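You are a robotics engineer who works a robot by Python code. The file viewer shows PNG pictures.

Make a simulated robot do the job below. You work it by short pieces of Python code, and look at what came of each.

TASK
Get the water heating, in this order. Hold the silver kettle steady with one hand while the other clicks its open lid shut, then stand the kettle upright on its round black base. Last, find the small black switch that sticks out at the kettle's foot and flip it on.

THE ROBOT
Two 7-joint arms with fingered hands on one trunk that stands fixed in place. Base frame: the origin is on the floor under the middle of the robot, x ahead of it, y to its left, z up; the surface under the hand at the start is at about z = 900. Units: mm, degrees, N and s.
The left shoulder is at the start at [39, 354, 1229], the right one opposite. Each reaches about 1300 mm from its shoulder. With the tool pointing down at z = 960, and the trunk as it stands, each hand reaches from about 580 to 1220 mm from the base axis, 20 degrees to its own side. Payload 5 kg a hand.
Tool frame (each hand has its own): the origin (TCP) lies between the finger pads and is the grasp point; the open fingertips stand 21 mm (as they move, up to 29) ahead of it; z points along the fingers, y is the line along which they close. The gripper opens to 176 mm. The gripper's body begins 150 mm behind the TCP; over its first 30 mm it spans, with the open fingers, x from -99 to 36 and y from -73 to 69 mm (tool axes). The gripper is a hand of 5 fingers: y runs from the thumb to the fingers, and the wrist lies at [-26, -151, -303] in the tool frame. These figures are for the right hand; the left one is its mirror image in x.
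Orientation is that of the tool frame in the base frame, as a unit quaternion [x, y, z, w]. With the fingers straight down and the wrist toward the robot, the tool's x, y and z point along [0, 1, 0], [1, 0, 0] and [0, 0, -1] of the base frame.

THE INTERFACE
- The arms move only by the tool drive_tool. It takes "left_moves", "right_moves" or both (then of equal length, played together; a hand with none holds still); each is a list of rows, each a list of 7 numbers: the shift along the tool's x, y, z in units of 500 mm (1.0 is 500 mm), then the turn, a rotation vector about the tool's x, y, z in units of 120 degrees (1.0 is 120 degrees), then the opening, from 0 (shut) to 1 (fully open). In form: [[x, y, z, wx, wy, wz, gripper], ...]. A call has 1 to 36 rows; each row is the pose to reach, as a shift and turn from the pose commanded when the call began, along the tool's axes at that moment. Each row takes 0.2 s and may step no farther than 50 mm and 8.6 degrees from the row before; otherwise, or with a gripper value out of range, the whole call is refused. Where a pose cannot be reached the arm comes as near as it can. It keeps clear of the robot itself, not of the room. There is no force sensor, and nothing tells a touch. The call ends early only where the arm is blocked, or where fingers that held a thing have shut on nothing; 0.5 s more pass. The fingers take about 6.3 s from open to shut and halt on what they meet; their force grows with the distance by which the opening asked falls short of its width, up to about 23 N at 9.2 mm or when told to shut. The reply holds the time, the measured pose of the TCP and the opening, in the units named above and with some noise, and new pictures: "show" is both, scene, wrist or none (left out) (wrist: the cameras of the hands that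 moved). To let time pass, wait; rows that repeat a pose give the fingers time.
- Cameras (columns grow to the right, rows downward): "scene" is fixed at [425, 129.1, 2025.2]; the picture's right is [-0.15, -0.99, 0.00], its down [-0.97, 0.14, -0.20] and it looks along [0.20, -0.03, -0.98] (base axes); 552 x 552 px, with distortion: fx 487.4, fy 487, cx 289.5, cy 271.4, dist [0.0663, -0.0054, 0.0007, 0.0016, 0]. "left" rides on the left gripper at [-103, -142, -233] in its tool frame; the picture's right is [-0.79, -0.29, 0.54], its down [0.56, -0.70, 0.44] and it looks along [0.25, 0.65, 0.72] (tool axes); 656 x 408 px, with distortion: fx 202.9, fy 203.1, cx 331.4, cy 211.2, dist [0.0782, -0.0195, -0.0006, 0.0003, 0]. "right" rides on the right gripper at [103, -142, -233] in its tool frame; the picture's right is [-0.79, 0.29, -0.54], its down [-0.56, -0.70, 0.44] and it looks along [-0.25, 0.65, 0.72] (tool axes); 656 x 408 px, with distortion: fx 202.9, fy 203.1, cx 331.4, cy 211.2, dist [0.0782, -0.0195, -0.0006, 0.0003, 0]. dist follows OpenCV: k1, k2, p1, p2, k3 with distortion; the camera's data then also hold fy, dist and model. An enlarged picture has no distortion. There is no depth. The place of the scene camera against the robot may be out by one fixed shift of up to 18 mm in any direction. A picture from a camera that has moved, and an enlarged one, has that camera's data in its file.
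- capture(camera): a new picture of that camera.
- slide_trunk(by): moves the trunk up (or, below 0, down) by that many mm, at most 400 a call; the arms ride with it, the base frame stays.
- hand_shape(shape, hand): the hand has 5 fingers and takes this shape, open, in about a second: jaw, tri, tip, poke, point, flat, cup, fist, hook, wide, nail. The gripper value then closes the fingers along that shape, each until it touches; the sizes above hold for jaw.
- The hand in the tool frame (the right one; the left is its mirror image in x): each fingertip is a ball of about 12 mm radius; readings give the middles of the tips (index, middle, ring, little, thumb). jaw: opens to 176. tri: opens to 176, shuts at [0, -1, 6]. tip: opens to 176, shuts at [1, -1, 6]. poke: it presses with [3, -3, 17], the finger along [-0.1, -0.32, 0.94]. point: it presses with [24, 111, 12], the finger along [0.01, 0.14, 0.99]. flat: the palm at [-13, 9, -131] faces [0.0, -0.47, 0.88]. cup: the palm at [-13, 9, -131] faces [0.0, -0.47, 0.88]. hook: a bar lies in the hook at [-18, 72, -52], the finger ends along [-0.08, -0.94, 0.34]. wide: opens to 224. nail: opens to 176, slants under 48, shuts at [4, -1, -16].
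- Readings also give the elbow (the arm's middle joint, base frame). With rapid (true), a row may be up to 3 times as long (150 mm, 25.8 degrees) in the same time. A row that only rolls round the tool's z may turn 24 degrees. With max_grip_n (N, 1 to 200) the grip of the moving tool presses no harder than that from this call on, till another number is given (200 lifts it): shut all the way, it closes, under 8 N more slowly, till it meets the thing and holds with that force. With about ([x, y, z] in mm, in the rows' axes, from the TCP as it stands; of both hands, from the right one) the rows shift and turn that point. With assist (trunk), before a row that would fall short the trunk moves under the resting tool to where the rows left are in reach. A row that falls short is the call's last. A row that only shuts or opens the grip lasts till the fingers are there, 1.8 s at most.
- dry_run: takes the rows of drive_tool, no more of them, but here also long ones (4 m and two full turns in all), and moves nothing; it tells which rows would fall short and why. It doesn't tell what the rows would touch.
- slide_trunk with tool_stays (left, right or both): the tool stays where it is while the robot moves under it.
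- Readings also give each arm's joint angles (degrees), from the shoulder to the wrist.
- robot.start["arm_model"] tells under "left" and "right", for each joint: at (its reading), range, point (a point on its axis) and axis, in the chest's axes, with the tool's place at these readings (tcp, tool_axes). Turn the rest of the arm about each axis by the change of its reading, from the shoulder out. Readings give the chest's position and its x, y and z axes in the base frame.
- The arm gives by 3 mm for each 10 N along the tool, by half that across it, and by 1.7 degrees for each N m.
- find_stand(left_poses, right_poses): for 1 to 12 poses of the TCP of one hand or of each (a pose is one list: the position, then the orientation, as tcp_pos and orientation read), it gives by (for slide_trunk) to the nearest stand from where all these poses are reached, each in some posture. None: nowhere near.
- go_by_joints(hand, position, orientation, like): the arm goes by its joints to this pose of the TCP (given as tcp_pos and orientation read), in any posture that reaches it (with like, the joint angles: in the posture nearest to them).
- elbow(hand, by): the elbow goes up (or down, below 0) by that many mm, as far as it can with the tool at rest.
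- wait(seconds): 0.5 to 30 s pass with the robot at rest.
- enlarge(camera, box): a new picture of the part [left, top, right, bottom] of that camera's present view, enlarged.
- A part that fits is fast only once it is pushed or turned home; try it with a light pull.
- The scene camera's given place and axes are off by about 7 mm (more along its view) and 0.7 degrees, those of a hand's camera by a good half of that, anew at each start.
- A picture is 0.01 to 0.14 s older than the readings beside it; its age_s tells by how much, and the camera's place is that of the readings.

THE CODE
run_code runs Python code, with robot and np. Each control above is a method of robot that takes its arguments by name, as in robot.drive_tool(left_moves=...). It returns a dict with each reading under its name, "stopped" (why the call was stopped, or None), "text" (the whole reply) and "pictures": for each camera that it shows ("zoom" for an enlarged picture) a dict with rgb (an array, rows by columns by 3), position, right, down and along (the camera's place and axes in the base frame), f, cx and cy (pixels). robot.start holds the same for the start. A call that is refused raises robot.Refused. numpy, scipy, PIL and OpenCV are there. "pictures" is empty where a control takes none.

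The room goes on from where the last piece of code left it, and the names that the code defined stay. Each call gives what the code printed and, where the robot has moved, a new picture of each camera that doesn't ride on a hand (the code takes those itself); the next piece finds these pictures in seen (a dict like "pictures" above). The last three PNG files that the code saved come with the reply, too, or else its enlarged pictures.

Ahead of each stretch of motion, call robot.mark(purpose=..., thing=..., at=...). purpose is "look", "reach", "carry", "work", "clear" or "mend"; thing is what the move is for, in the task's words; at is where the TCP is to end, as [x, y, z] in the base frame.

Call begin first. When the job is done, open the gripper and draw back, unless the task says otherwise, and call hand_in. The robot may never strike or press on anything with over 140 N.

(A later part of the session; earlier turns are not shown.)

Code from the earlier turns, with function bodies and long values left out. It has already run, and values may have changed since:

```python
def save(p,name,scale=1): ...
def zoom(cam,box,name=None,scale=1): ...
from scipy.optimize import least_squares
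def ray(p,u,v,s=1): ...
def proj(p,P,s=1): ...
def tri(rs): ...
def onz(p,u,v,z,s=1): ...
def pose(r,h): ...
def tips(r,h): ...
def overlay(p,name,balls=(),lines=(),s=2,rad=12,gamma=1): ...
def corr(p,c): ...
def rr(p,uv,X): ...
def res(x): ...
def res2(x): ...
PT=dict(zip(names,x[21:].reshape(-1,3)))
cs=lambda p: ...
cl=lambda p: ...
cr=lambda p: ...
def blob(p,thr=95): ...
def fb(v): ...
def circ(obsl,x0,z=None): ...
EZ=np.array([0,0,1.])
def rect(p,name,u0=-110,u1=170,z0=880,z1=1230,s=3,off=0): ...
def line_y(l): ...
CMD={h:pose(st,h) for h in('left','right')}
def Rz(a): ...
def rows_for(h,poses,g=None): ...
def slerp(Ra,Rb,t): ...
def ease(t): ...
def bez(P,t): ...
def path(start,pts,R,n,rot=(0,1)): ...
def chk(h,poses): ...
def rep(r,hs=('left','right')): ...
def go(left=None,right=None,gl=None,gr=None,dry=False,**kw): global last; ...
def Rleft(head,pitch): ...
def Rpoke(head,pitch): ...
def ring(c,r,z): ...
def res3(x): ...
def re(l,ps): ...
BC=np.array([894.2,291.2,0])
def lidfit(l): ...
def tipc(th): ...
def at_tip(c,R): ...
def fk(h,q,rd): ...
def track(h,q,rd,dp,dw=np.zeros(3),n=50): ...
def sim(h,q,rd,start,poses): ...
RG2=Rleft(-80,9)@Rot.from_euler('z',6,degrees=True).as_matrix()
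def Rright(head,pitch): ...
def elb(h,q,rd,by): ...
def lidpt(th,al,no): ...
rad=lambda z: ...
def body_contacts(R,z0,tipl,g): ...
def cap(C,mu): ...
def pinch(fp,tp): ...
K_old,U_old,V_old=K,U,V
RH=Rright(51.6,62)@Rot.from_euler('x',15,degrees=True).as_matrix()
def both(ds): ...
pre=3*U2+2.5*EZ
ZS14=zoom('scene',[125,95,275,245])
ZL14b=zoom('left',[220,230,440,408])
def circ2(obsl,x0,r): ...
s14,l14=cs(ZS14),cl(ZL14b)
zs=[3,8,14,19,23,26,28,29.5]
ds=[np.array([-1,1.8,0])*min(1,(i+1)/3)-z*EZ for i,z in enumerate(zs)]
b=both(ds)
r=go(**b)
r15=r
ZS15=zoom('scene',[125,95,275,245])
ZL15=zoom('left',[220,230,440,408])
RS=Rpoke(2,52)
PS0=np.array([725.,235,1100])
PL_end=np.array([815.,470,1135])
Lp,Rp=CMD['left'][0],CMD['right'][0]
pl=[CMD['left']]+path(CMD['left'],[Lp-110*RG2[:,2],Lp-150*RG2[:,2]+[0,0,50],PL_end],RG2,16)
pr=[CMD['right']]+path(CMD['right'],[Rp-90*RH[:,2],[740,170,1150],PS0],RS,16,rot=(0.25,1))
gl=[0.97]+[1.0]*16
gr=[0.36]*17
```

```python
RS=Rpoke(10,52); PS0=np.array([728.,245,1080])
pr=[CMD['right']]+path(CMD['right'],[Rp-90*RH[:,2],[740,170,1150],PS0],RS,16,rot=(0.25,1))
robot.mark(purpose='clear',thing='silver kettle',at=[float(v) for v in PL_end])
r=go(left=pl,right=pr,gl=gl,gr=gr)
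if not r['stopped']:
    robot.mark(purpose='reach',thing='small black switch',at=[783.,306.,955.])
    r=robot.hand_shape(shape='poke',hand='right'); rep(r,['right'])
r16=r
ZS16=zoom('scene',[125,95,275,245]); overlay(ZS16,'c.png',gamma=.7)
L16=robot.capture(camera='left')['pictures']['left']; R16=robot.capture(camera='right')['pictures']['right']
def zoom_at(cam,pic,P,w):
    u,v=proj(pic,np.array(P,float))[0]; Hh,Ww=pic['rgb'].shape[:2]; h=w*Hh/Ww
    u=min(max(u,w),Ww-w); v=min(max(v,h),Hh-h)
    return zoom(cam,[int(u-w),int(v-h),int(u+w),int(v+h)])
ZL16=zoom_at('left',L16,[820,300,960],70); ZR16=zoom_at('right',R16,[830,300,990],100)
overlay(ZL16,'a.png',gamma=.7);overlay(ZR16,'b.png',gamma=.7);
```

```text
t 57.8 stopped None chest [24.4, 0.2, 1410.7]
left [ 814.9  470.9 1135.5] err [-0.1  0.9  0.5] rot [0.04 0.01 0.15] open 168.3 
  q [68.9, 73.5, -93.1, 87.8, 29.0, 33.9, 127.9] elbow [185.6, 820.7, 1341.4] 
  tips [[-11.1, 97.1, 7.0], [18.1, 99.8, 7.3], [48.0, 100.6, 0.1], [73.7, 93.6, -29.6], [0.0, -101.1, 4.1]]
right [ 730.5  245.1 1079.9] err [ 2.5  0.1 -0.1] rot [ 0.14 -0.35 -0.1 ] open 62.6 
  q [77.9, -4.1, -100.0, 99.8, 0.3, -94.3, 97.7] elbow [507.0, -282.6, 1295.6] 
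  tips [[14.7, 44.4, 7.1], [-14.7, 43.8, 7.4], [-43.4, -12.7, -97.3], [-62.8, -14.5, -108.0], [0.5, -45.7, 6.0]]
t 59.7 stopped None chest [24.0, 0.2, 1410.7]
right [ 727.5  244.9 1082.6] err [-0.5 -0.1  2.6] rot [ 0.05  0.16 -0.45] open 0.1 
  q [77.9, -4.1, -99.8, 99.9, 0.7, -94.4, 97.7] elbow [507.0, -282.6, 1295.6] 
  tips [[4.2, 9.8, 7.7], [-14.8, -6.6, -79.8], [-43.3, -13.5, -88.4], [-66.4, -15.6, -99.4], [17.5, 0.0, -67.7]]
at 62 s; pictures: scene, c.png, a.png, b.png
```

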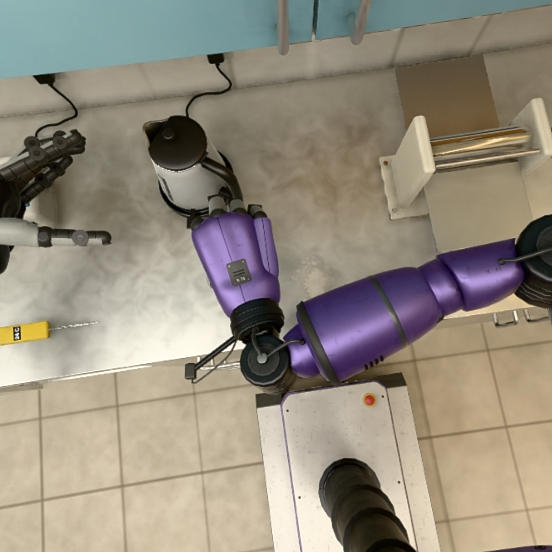

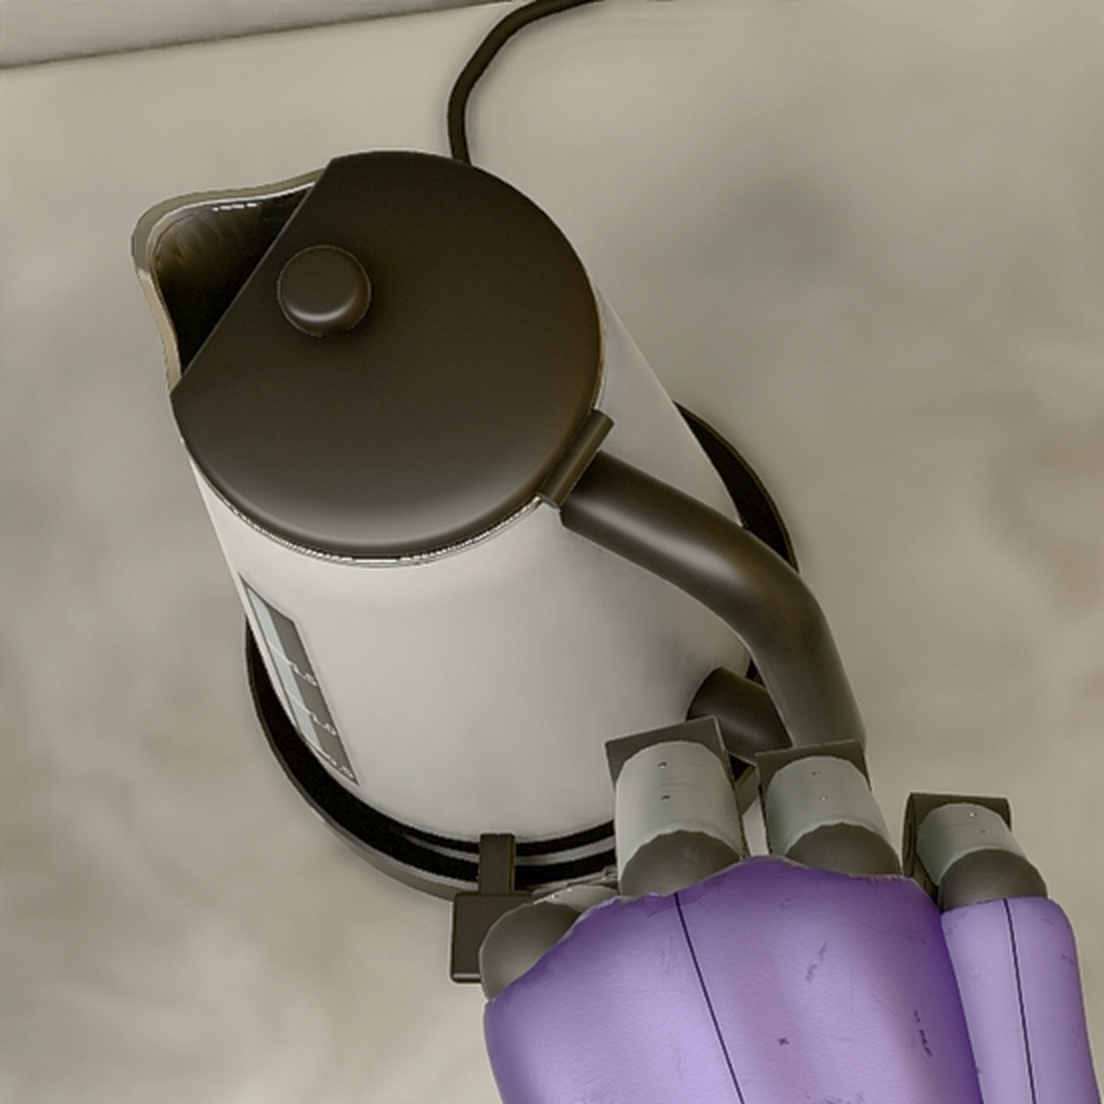

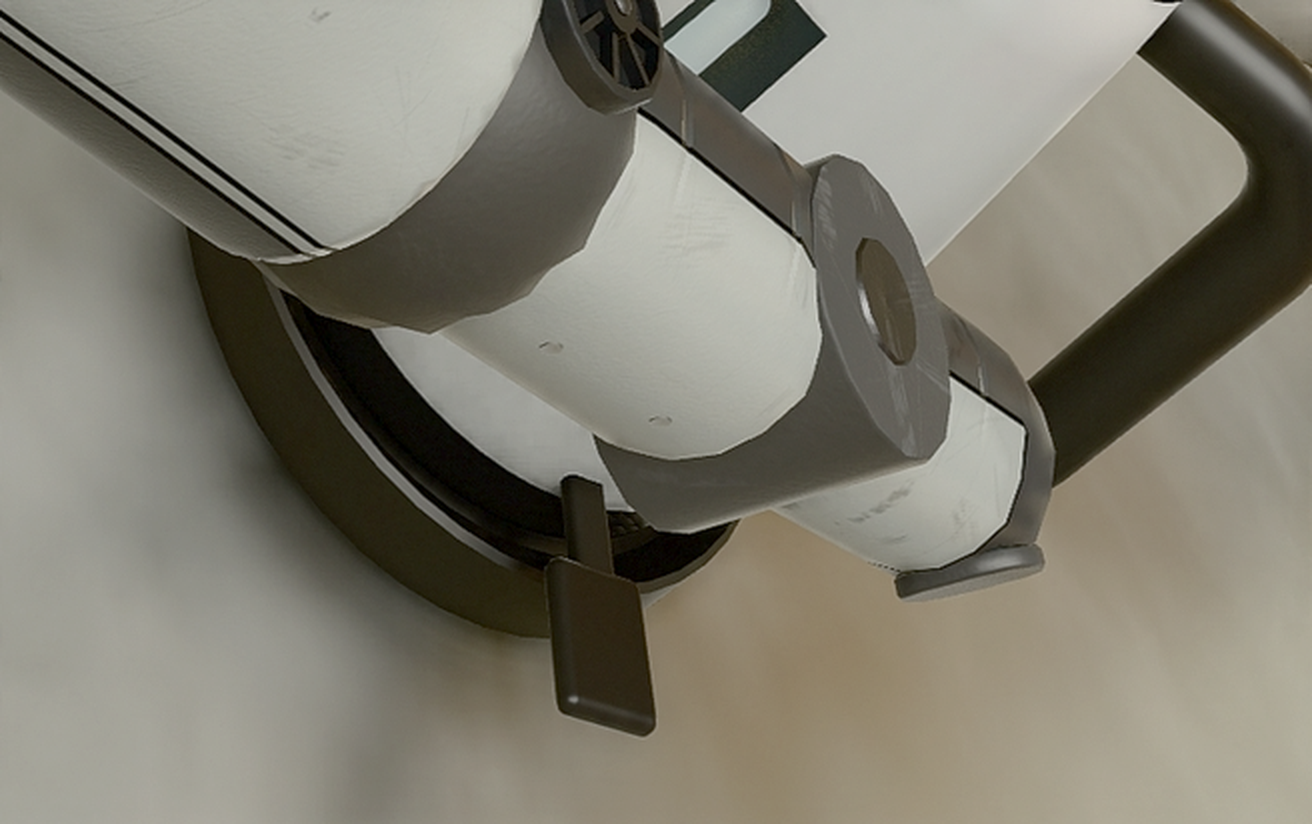

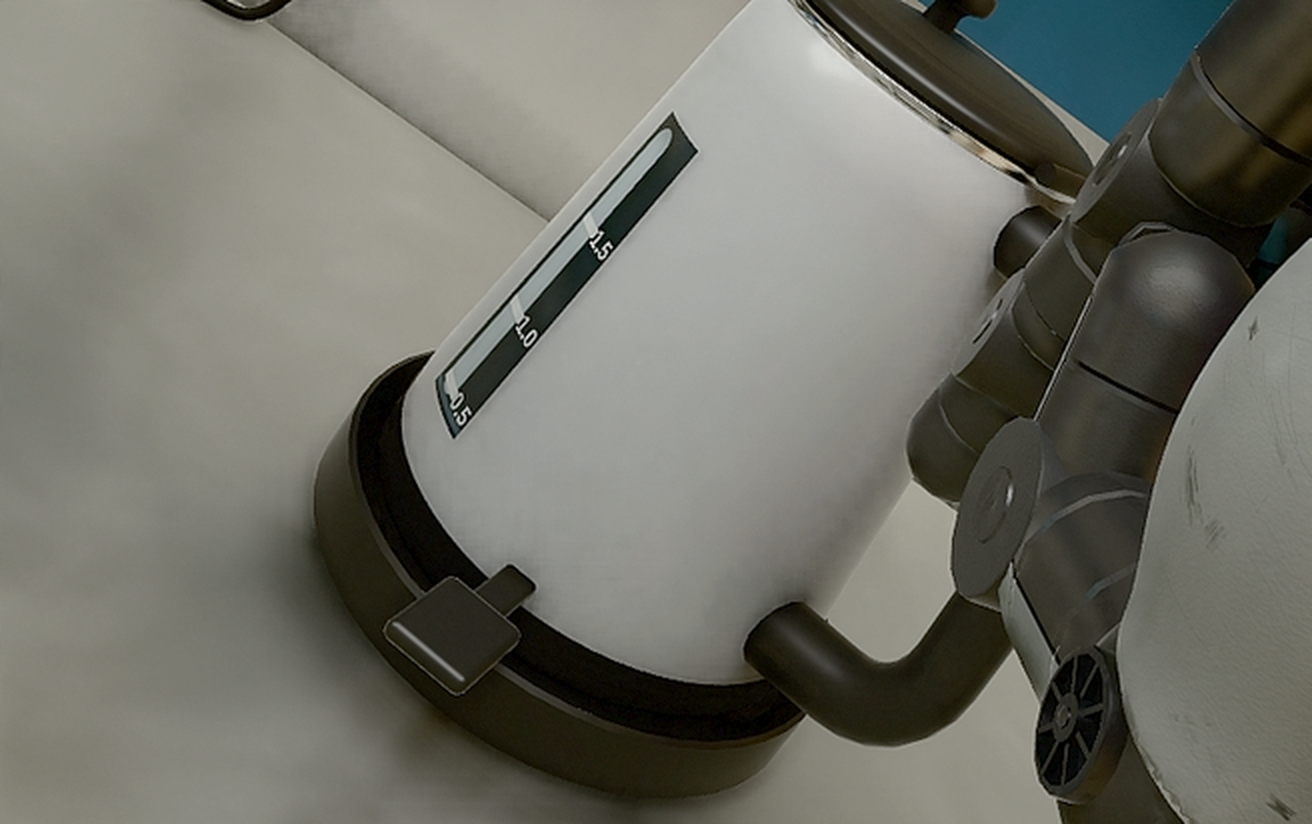

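```python
s15=cs(ZS15)
SWP={k:tri([ray(s15,*a,2),ray(cl(ZL16),*b,2),ray(cr(ZR16),*c,2)]) for k,a,b,c in(('ol',(454,977),(571,700),(391,628)),('or',(529,977),(652,722),(461,685)),('il',(456,894),(560,560),(453,579)),('ir',(533,895),(634,584),(519,631)),('stl',(481,834),(570,476),(510,564)))}
print(SWP)
pc=np.mean([SWP[k][0] for k in('ol','or','il','ir')],0); po=(SWP['ol'][0]+SWP['or'][0])/2; SD=(po-pc)*[1,1,0]; SD/=np.linalg.norm(SD); print(pc,SD)
SP=pc+3*SD
CMD['right']=(pose(r16,'right')[0],RS)
tgt=at_tip(SP+[0,0,11.5+8],RS)[0]
pr=path(CMD['right'],[tgt+[-3,0,55],tgt],RS,10)
d=robot.dry_run(right_moves=rows_for('right',pr+[(tgt-[0,0,30],RS)])); print(d['text'][:300])
if 'every row' in d['text']:
    robot.mark(purpose='reach',thing='small black switch',at=[float(v) for v in tgt])
    r=go(right=pr,gr=1.0); r17=r
    R17=robot.capture(camera='right')['pictures']['right']
    ZL17=zoom_at('left',L16,[780,300,960],75); ZR17=zoom_at('right',R17,[800,300,950],70)
    overlay(ZL17,'a.png',gamma=.7);overlay(ZR17,'b.png',gamma=.7)
```

```text
{'ol': (array([773.63, 323.3 , 937.85]), [1.2, 0.5, 0.8]), 'or': (array([770.47, 300.65, 937.7 ]), [0.7, 0.4, 0.4]), 'il': (array([800.04, 319.36, 939.29]), [1.3, 0.7, 1.0]), 'ir': (array([797.13, 296.53, 938.62]), [0.2, 0.7, 0.8]), 'stl': (array([818.84, 309.73, 938.99]), [1.0, 1.0, 1.2])}
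[785.32 309.96 938.37] [-0.99  0.15 -0.  ]
every row is in reach
right fingertips at the last pose, as now bent (base frame): [[784.0, 310.0, 928.0], [729.0, 280.0, 992.0], [720.0, 251.0, 1000.0], [715.0, 228.0, 1007.0], [732.0, 308.0, 985.0]]
t 67.0 stopped None chest [23.5, 0.1, 1409.1]
right [780.1 305.9 960.6] err [ 0.96  0.22 -1.39] rot [ 0.41 -0.25 -0.17] open 0.1 
  q [60.8, -10.1, -94.1, 78.5, -15.8, -80.3, 92.2] elbow [441.5, -231.7, 1165.7] 
  tips [[3.7, 1.1, 6.2], [-16.1, -6.5, -82.6], [-43.6, -12.9, -96.8], [-65.2, -14.6, -108.0], [10.9, -4.8, -71.4]]
at 68 s; pictures: scene, a.png, b.png
```

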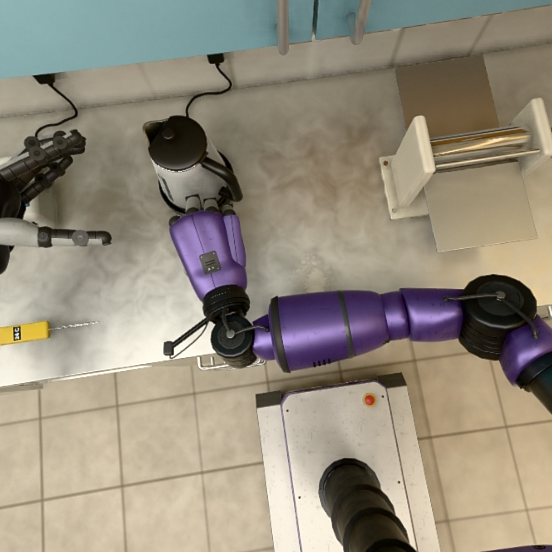

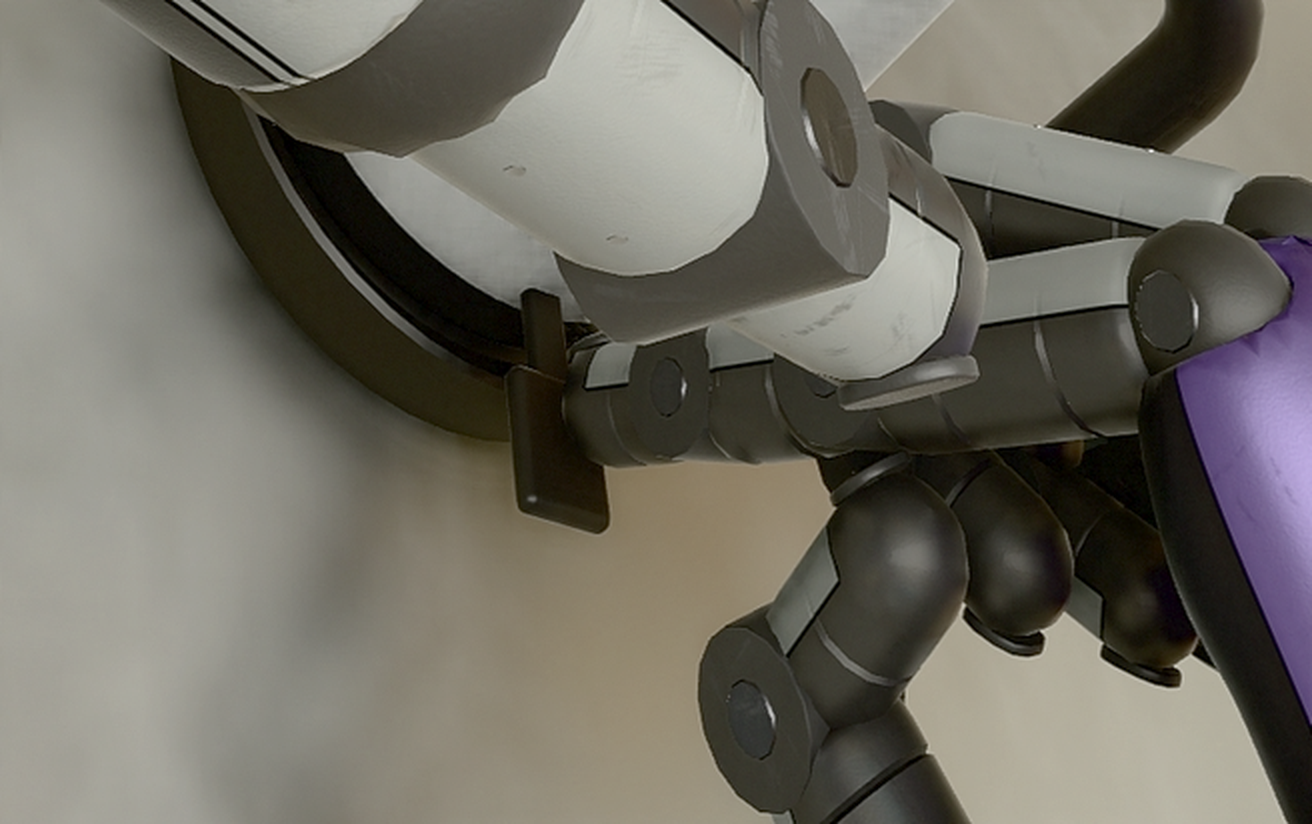

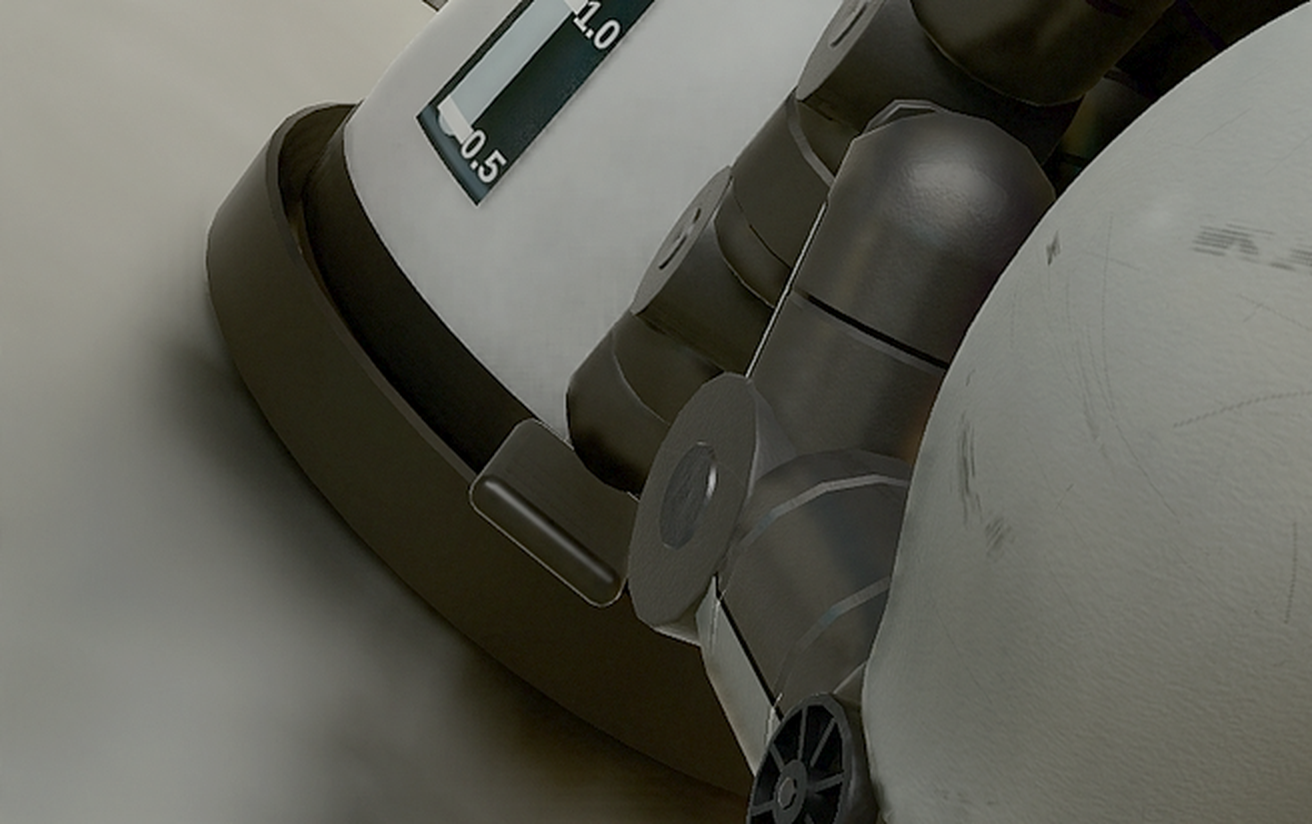

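```python
p0=CMD['right'][0]
pr=[(p0-[0,0,z],RS) for z in(3,7,10,13,15.5,17)]
robot.mark(purpose='work',thing='small black switch',at=[float(v) for v in pr[-1][0]])
r=go(right=pr); r18=r
R18=robot.capture(camera='right')['pictures']['right']
ZL18=zoom_at('left',L16,[780,300,960],75); ZR18=zoom_at('right',R18,[800,300,950],70)
overlay(ZL18,'a.png',gamma=.7);overlay(ZR18,'b.png',gamma=.7);
```

```text
t 70.3 stopped None chest [22.9, 0.4, 1410.5]
right [780.8 306.3 945.8] err [1.66 0.62 0.81] rot [ 0.35 -0.15 -0.28] open 0.1 
  q [57.1, -10.1, -91.6, 77.2, -19.7, -78.4, 90.2] elbow [426.4, -231.4, 1142.3] 
  tips [[3.7, 1.1, 6.2], [-16.1, -6.5, -82.6], [-43.6, -12.9, -96.8], [-65.2, -14.6, -108.0], [10.9, -4.8, -71.4]]
at 72 s; pictures: scene, a.png, b.png
```

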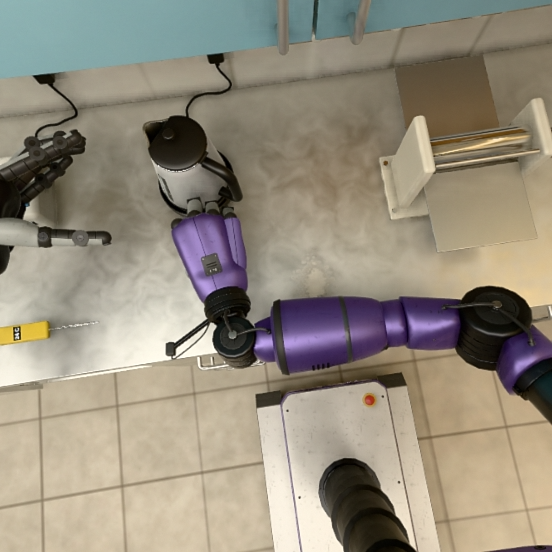

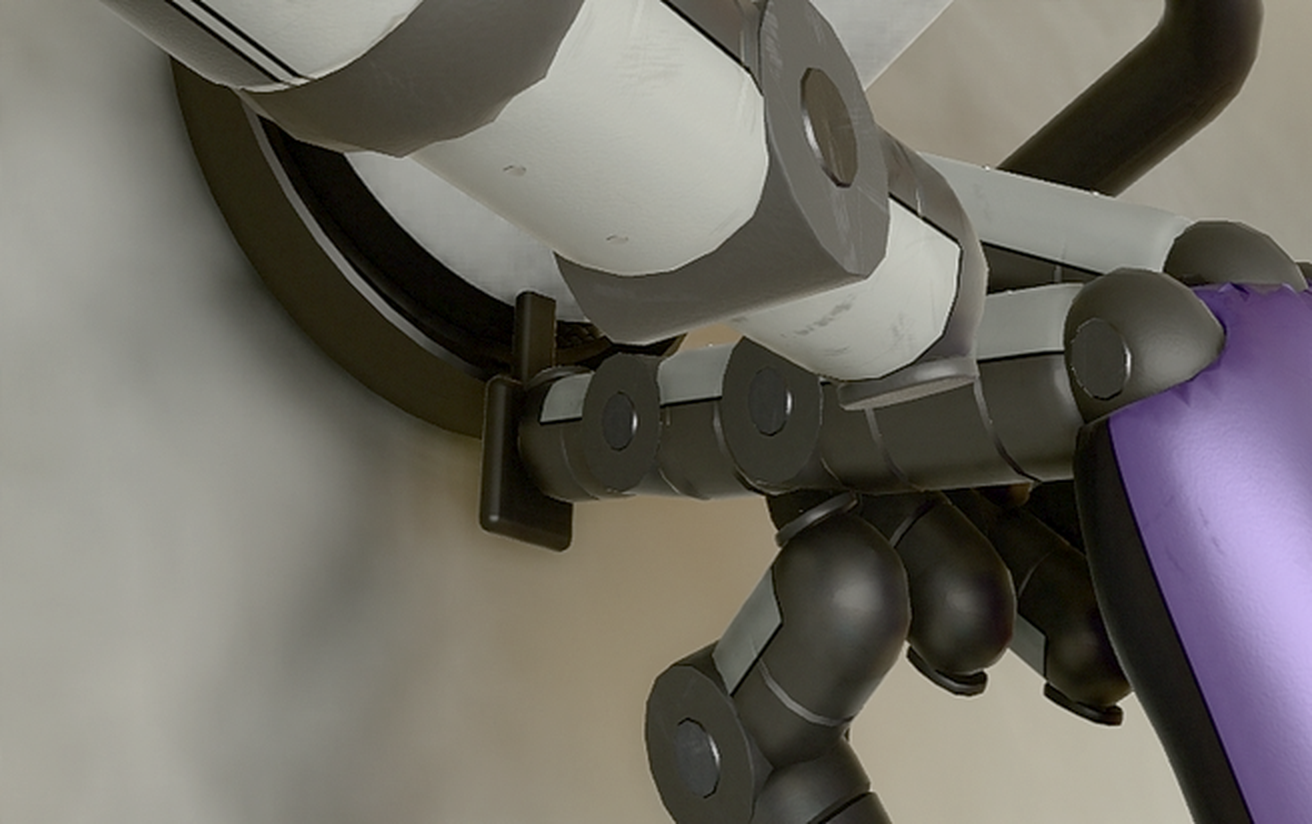

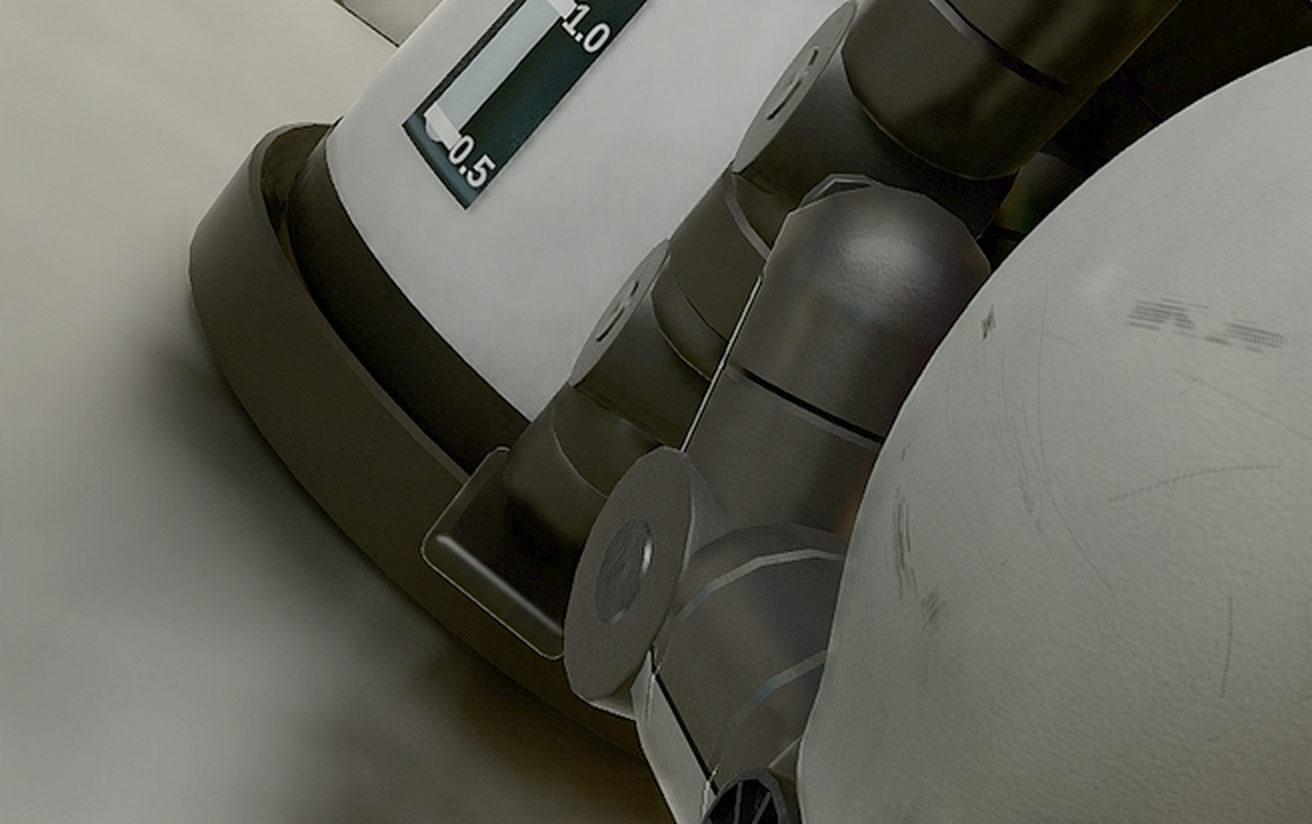

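```python
p0=CMD['right'][0]
pr=[(p0-[0,0,z],RS) for z in(2,4,6)]
r=go(right=pr); r19=r
R19=robot.capture(camera='right')['pictures']['right']
ZL19=zoom_at('left',L16,[780,300,960],75); ZR19=zoom_at('right',R19,[800,300,950],70)
overlay(ZL19,'a.png',gamma=.7);overlay(ZR19,'b.png',gamma=.7);
```

```text
t 74.7 stopped None chest [22.7, -0.6, 1411.7]
right [778.6 307.1 945.4] err [-0.54  1.42  6.41] rot [ 0.57 -0.57 -0.04] open 0.1 
  q [56.8, -10.1, -91.7, 77.2, -20.3, -78.4, 90.5] elbow [425.6, -228.2, 1139.5] 
  tips [[2.7, 3.2, 6.0], [-16.1, -6.5, -82.6], [-43.6, -12.9, -96.8], [-65.2, -14.6, -108.0], [10.9, -4.8, -71.4]]
at 76 s; pictures: scene, a.png, b.png
```

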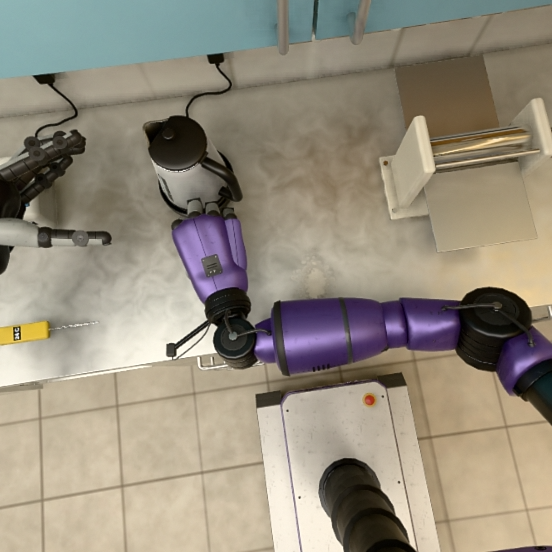

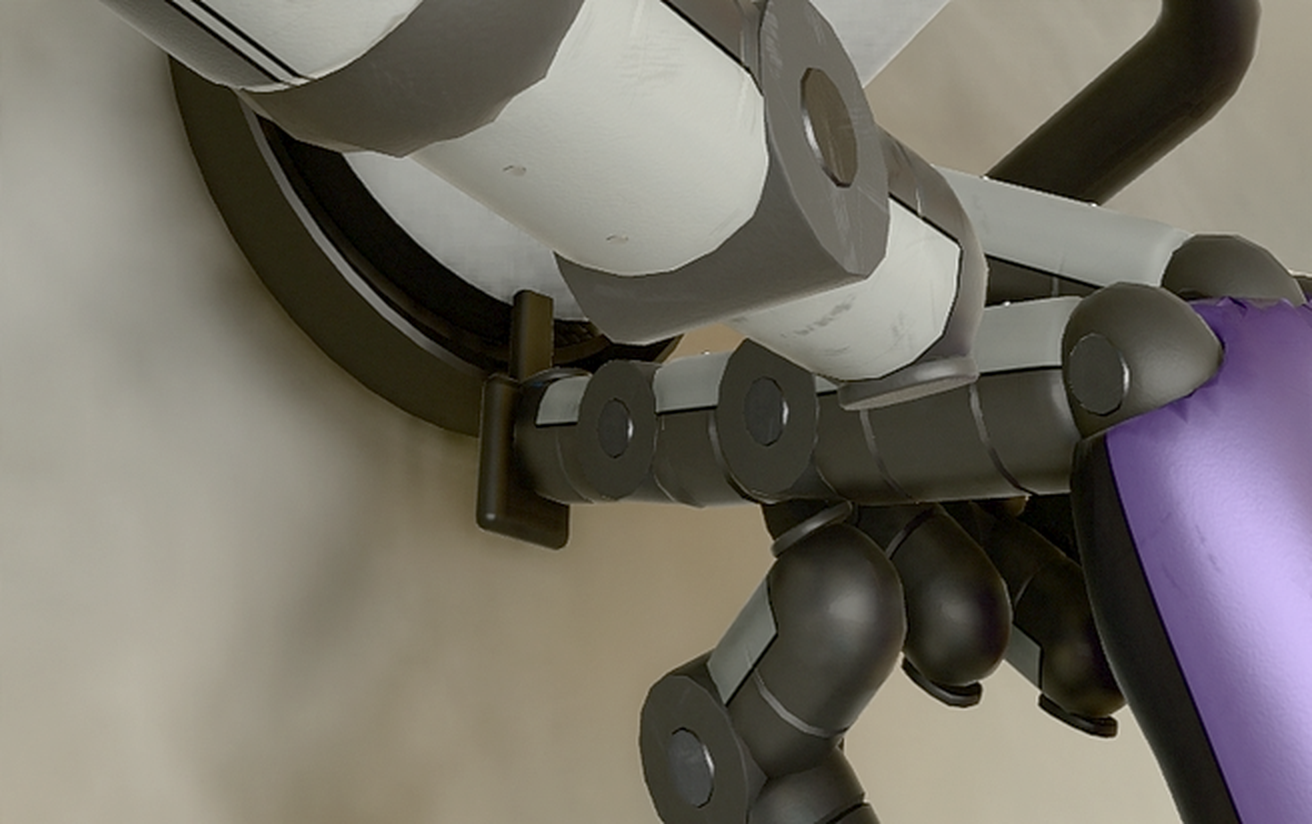

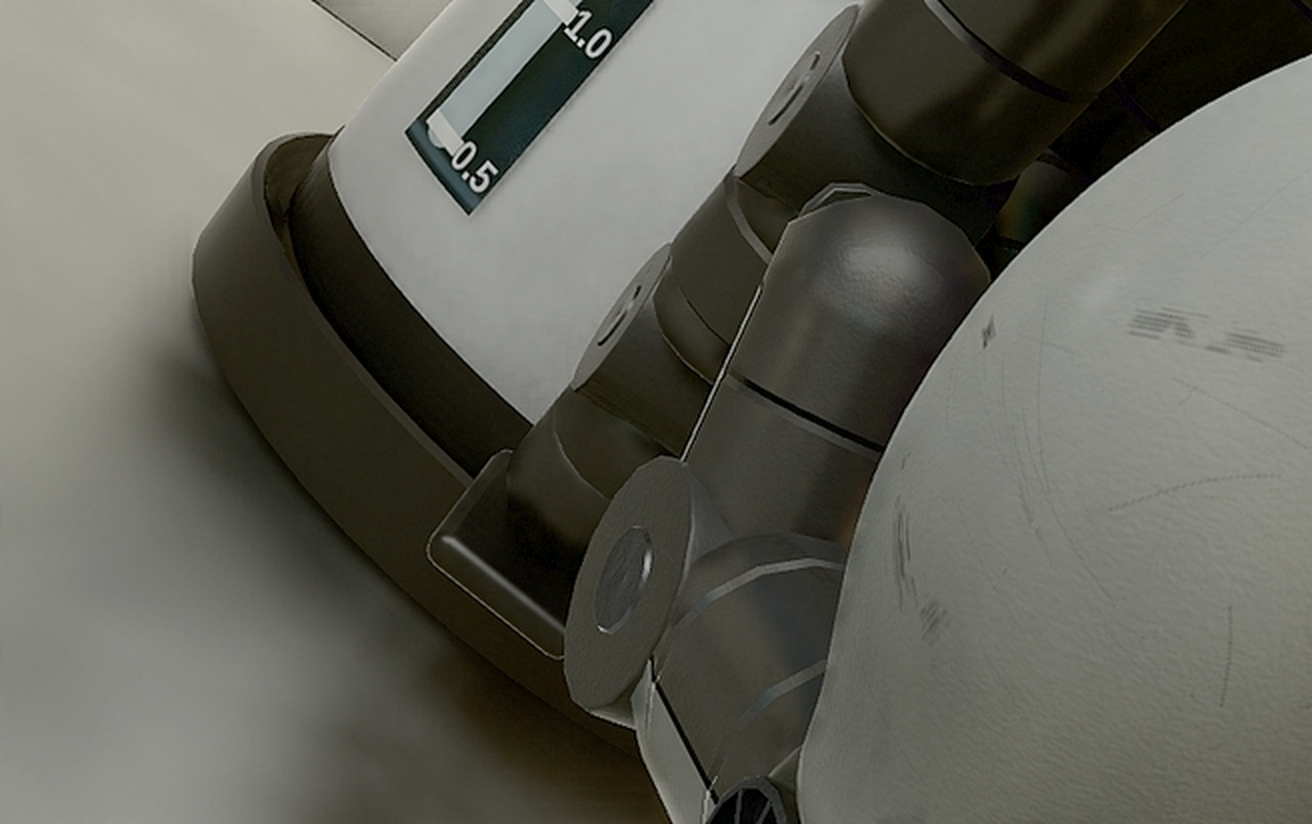

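```python
PE=np.array([690.,170,1100])
robot.mark(purpose='clear',thing='small black switch',at=[float(v) for v in PE])
pr=path(CMD['right'],[CMD['right'][0]+[-8,0,70],PE],RS,11)
r=go(right=pr); r20=r
R20=robot.capture(camera='right')['pictures']['right']
ZL20=zoom_at('left',L16,[780,300,960],75); ZR20=zoom_at('right',R20,[860,295,1030],130); ZS20=zoom('scene',[115,85,275,245])
overlay(ZL20,'a.png',gamma=.7);overlay(ZR20,'b.png',gamma=.8);overlay(ZS20,'c.png',gamma=.8);
```

```text
t 79.2 stopped None chest [23.7, 0.0, 1409.5]
right [ 691.4  169.8 1098.4] err [ 1.4 -0.2 -1.6] rot [ 0.49  0.02 -0.22] open 0.1 
  q [61.9, 4.5, -86.3, 113.3, -13.7, -97.7, 79.8] elbow [464.0, -355.2, 1171.3] 
  tips [[3.3, -2.2, 5.0], [-16.1, -6.5, -82.6], [-43.6, -12.9, -96.8], [-65.2, -14.6, -108.0], [11.2, -5.8, -72.1]]
at 81 s; pictures: scene, a.png, b.png, c.png
```

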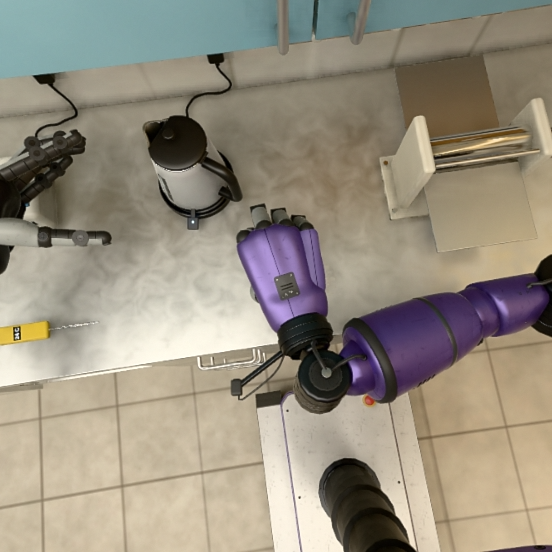

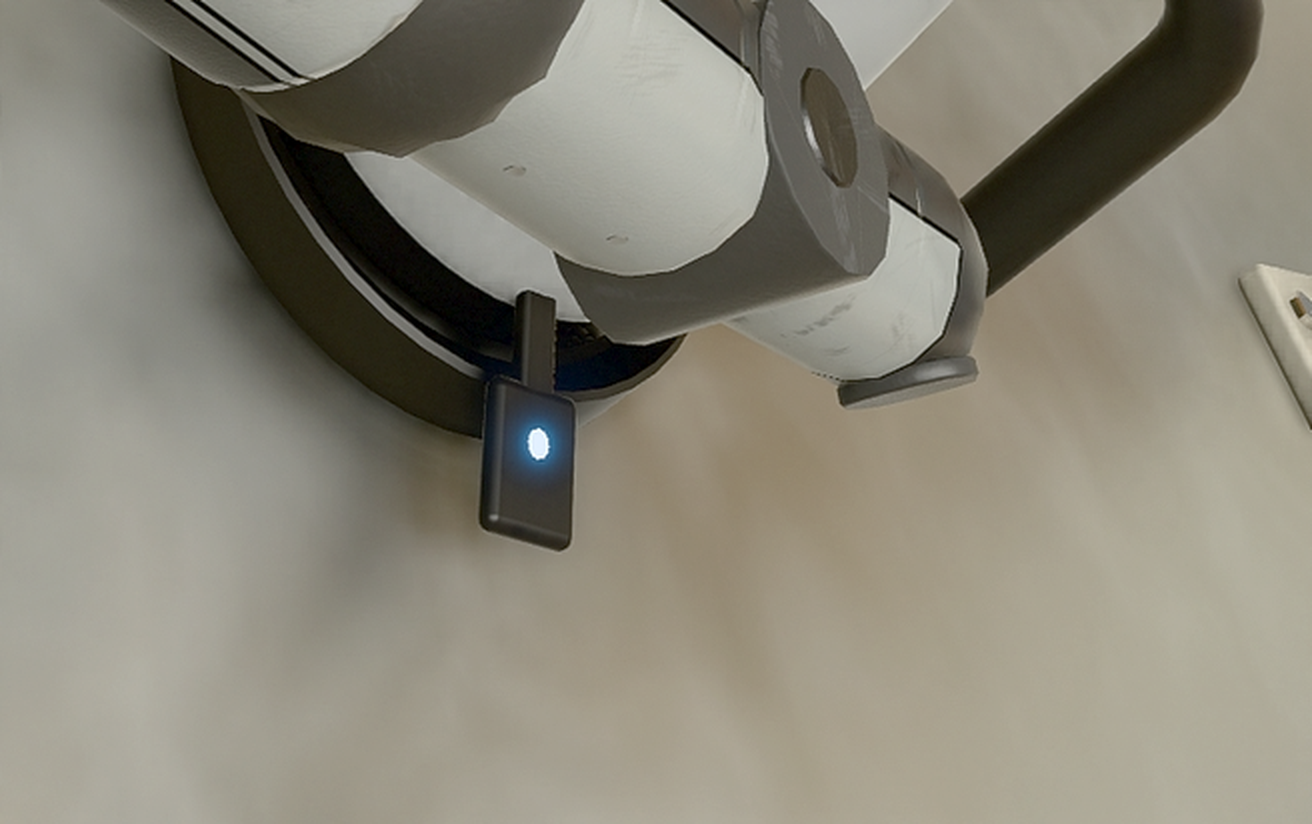

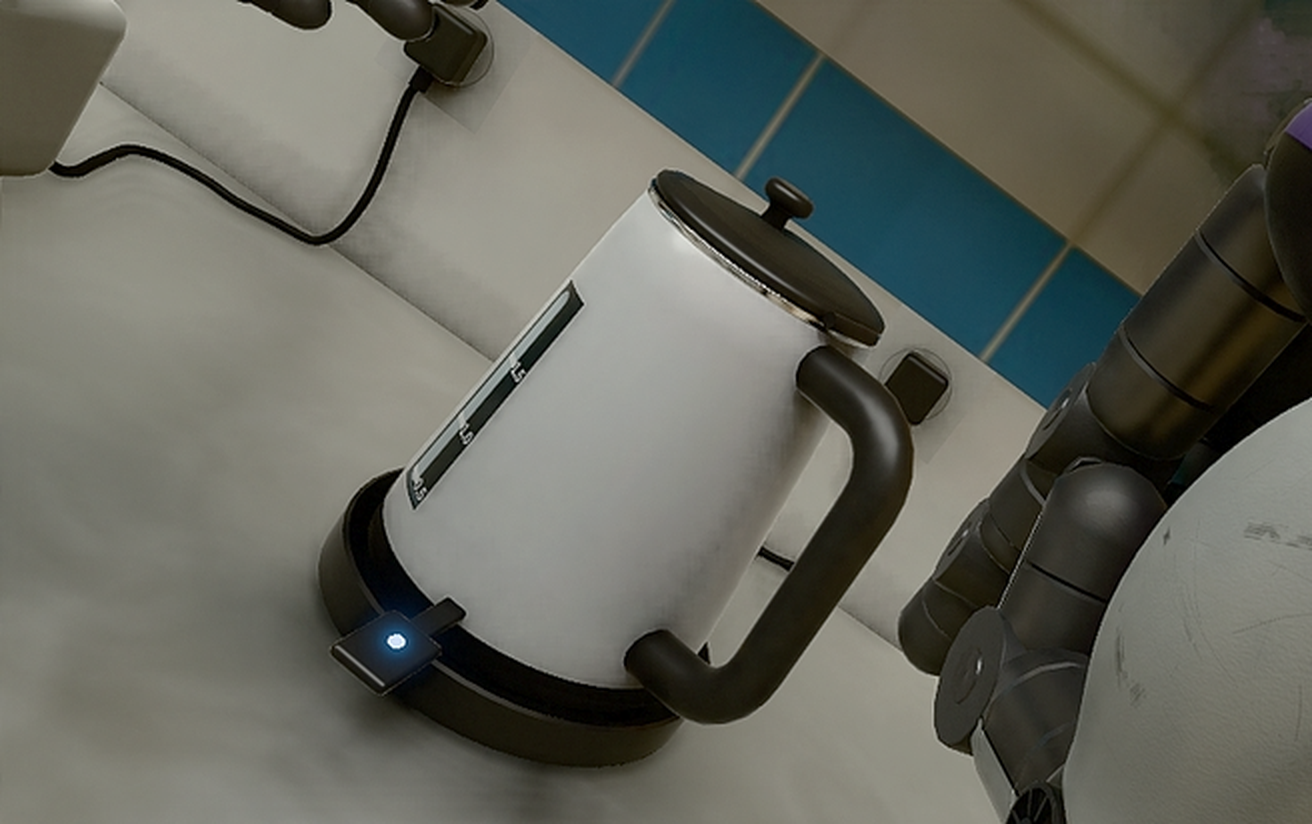

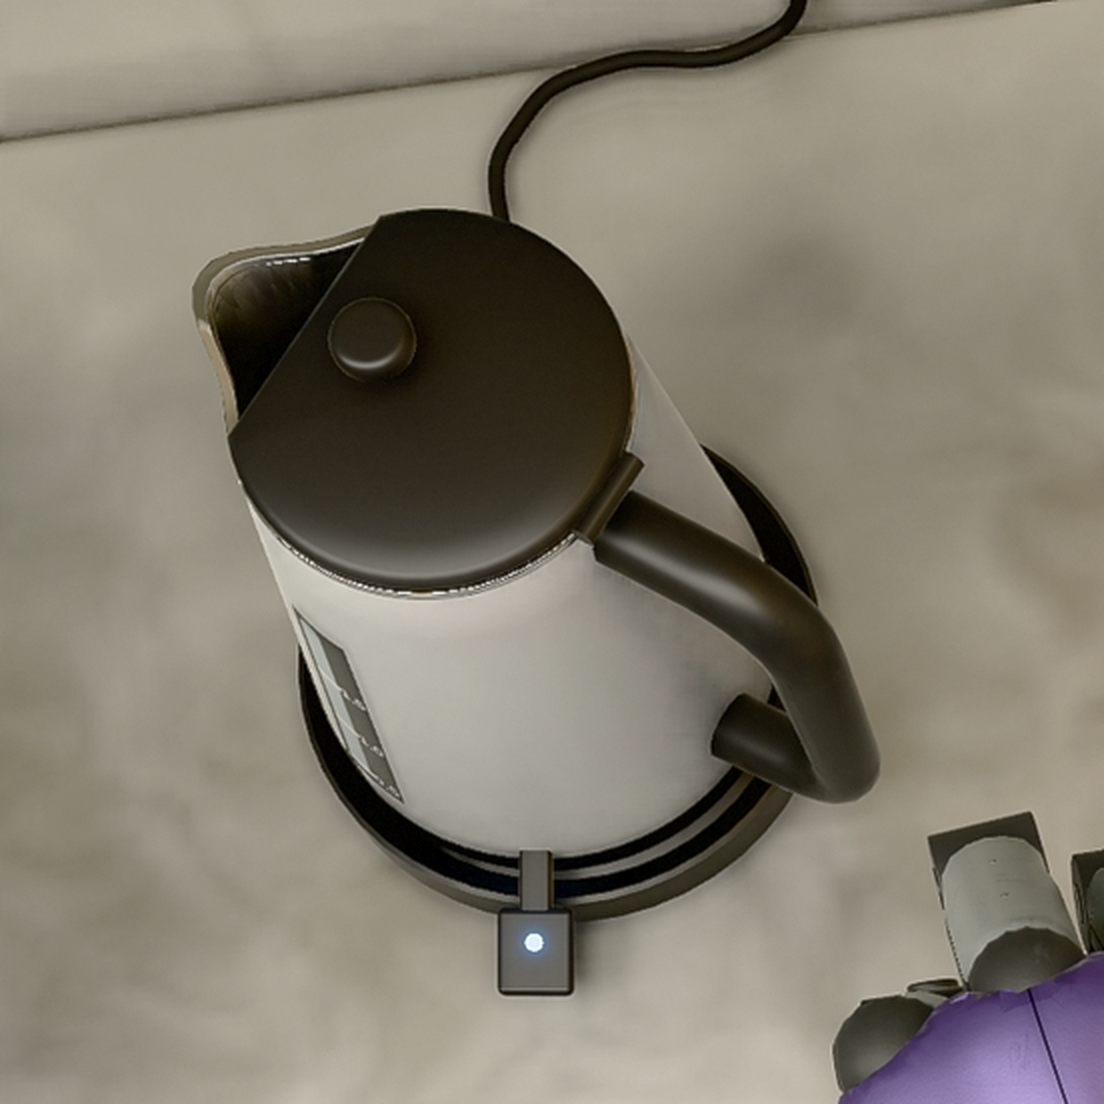

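Request:
hand_in()

```text
Handed in.
```

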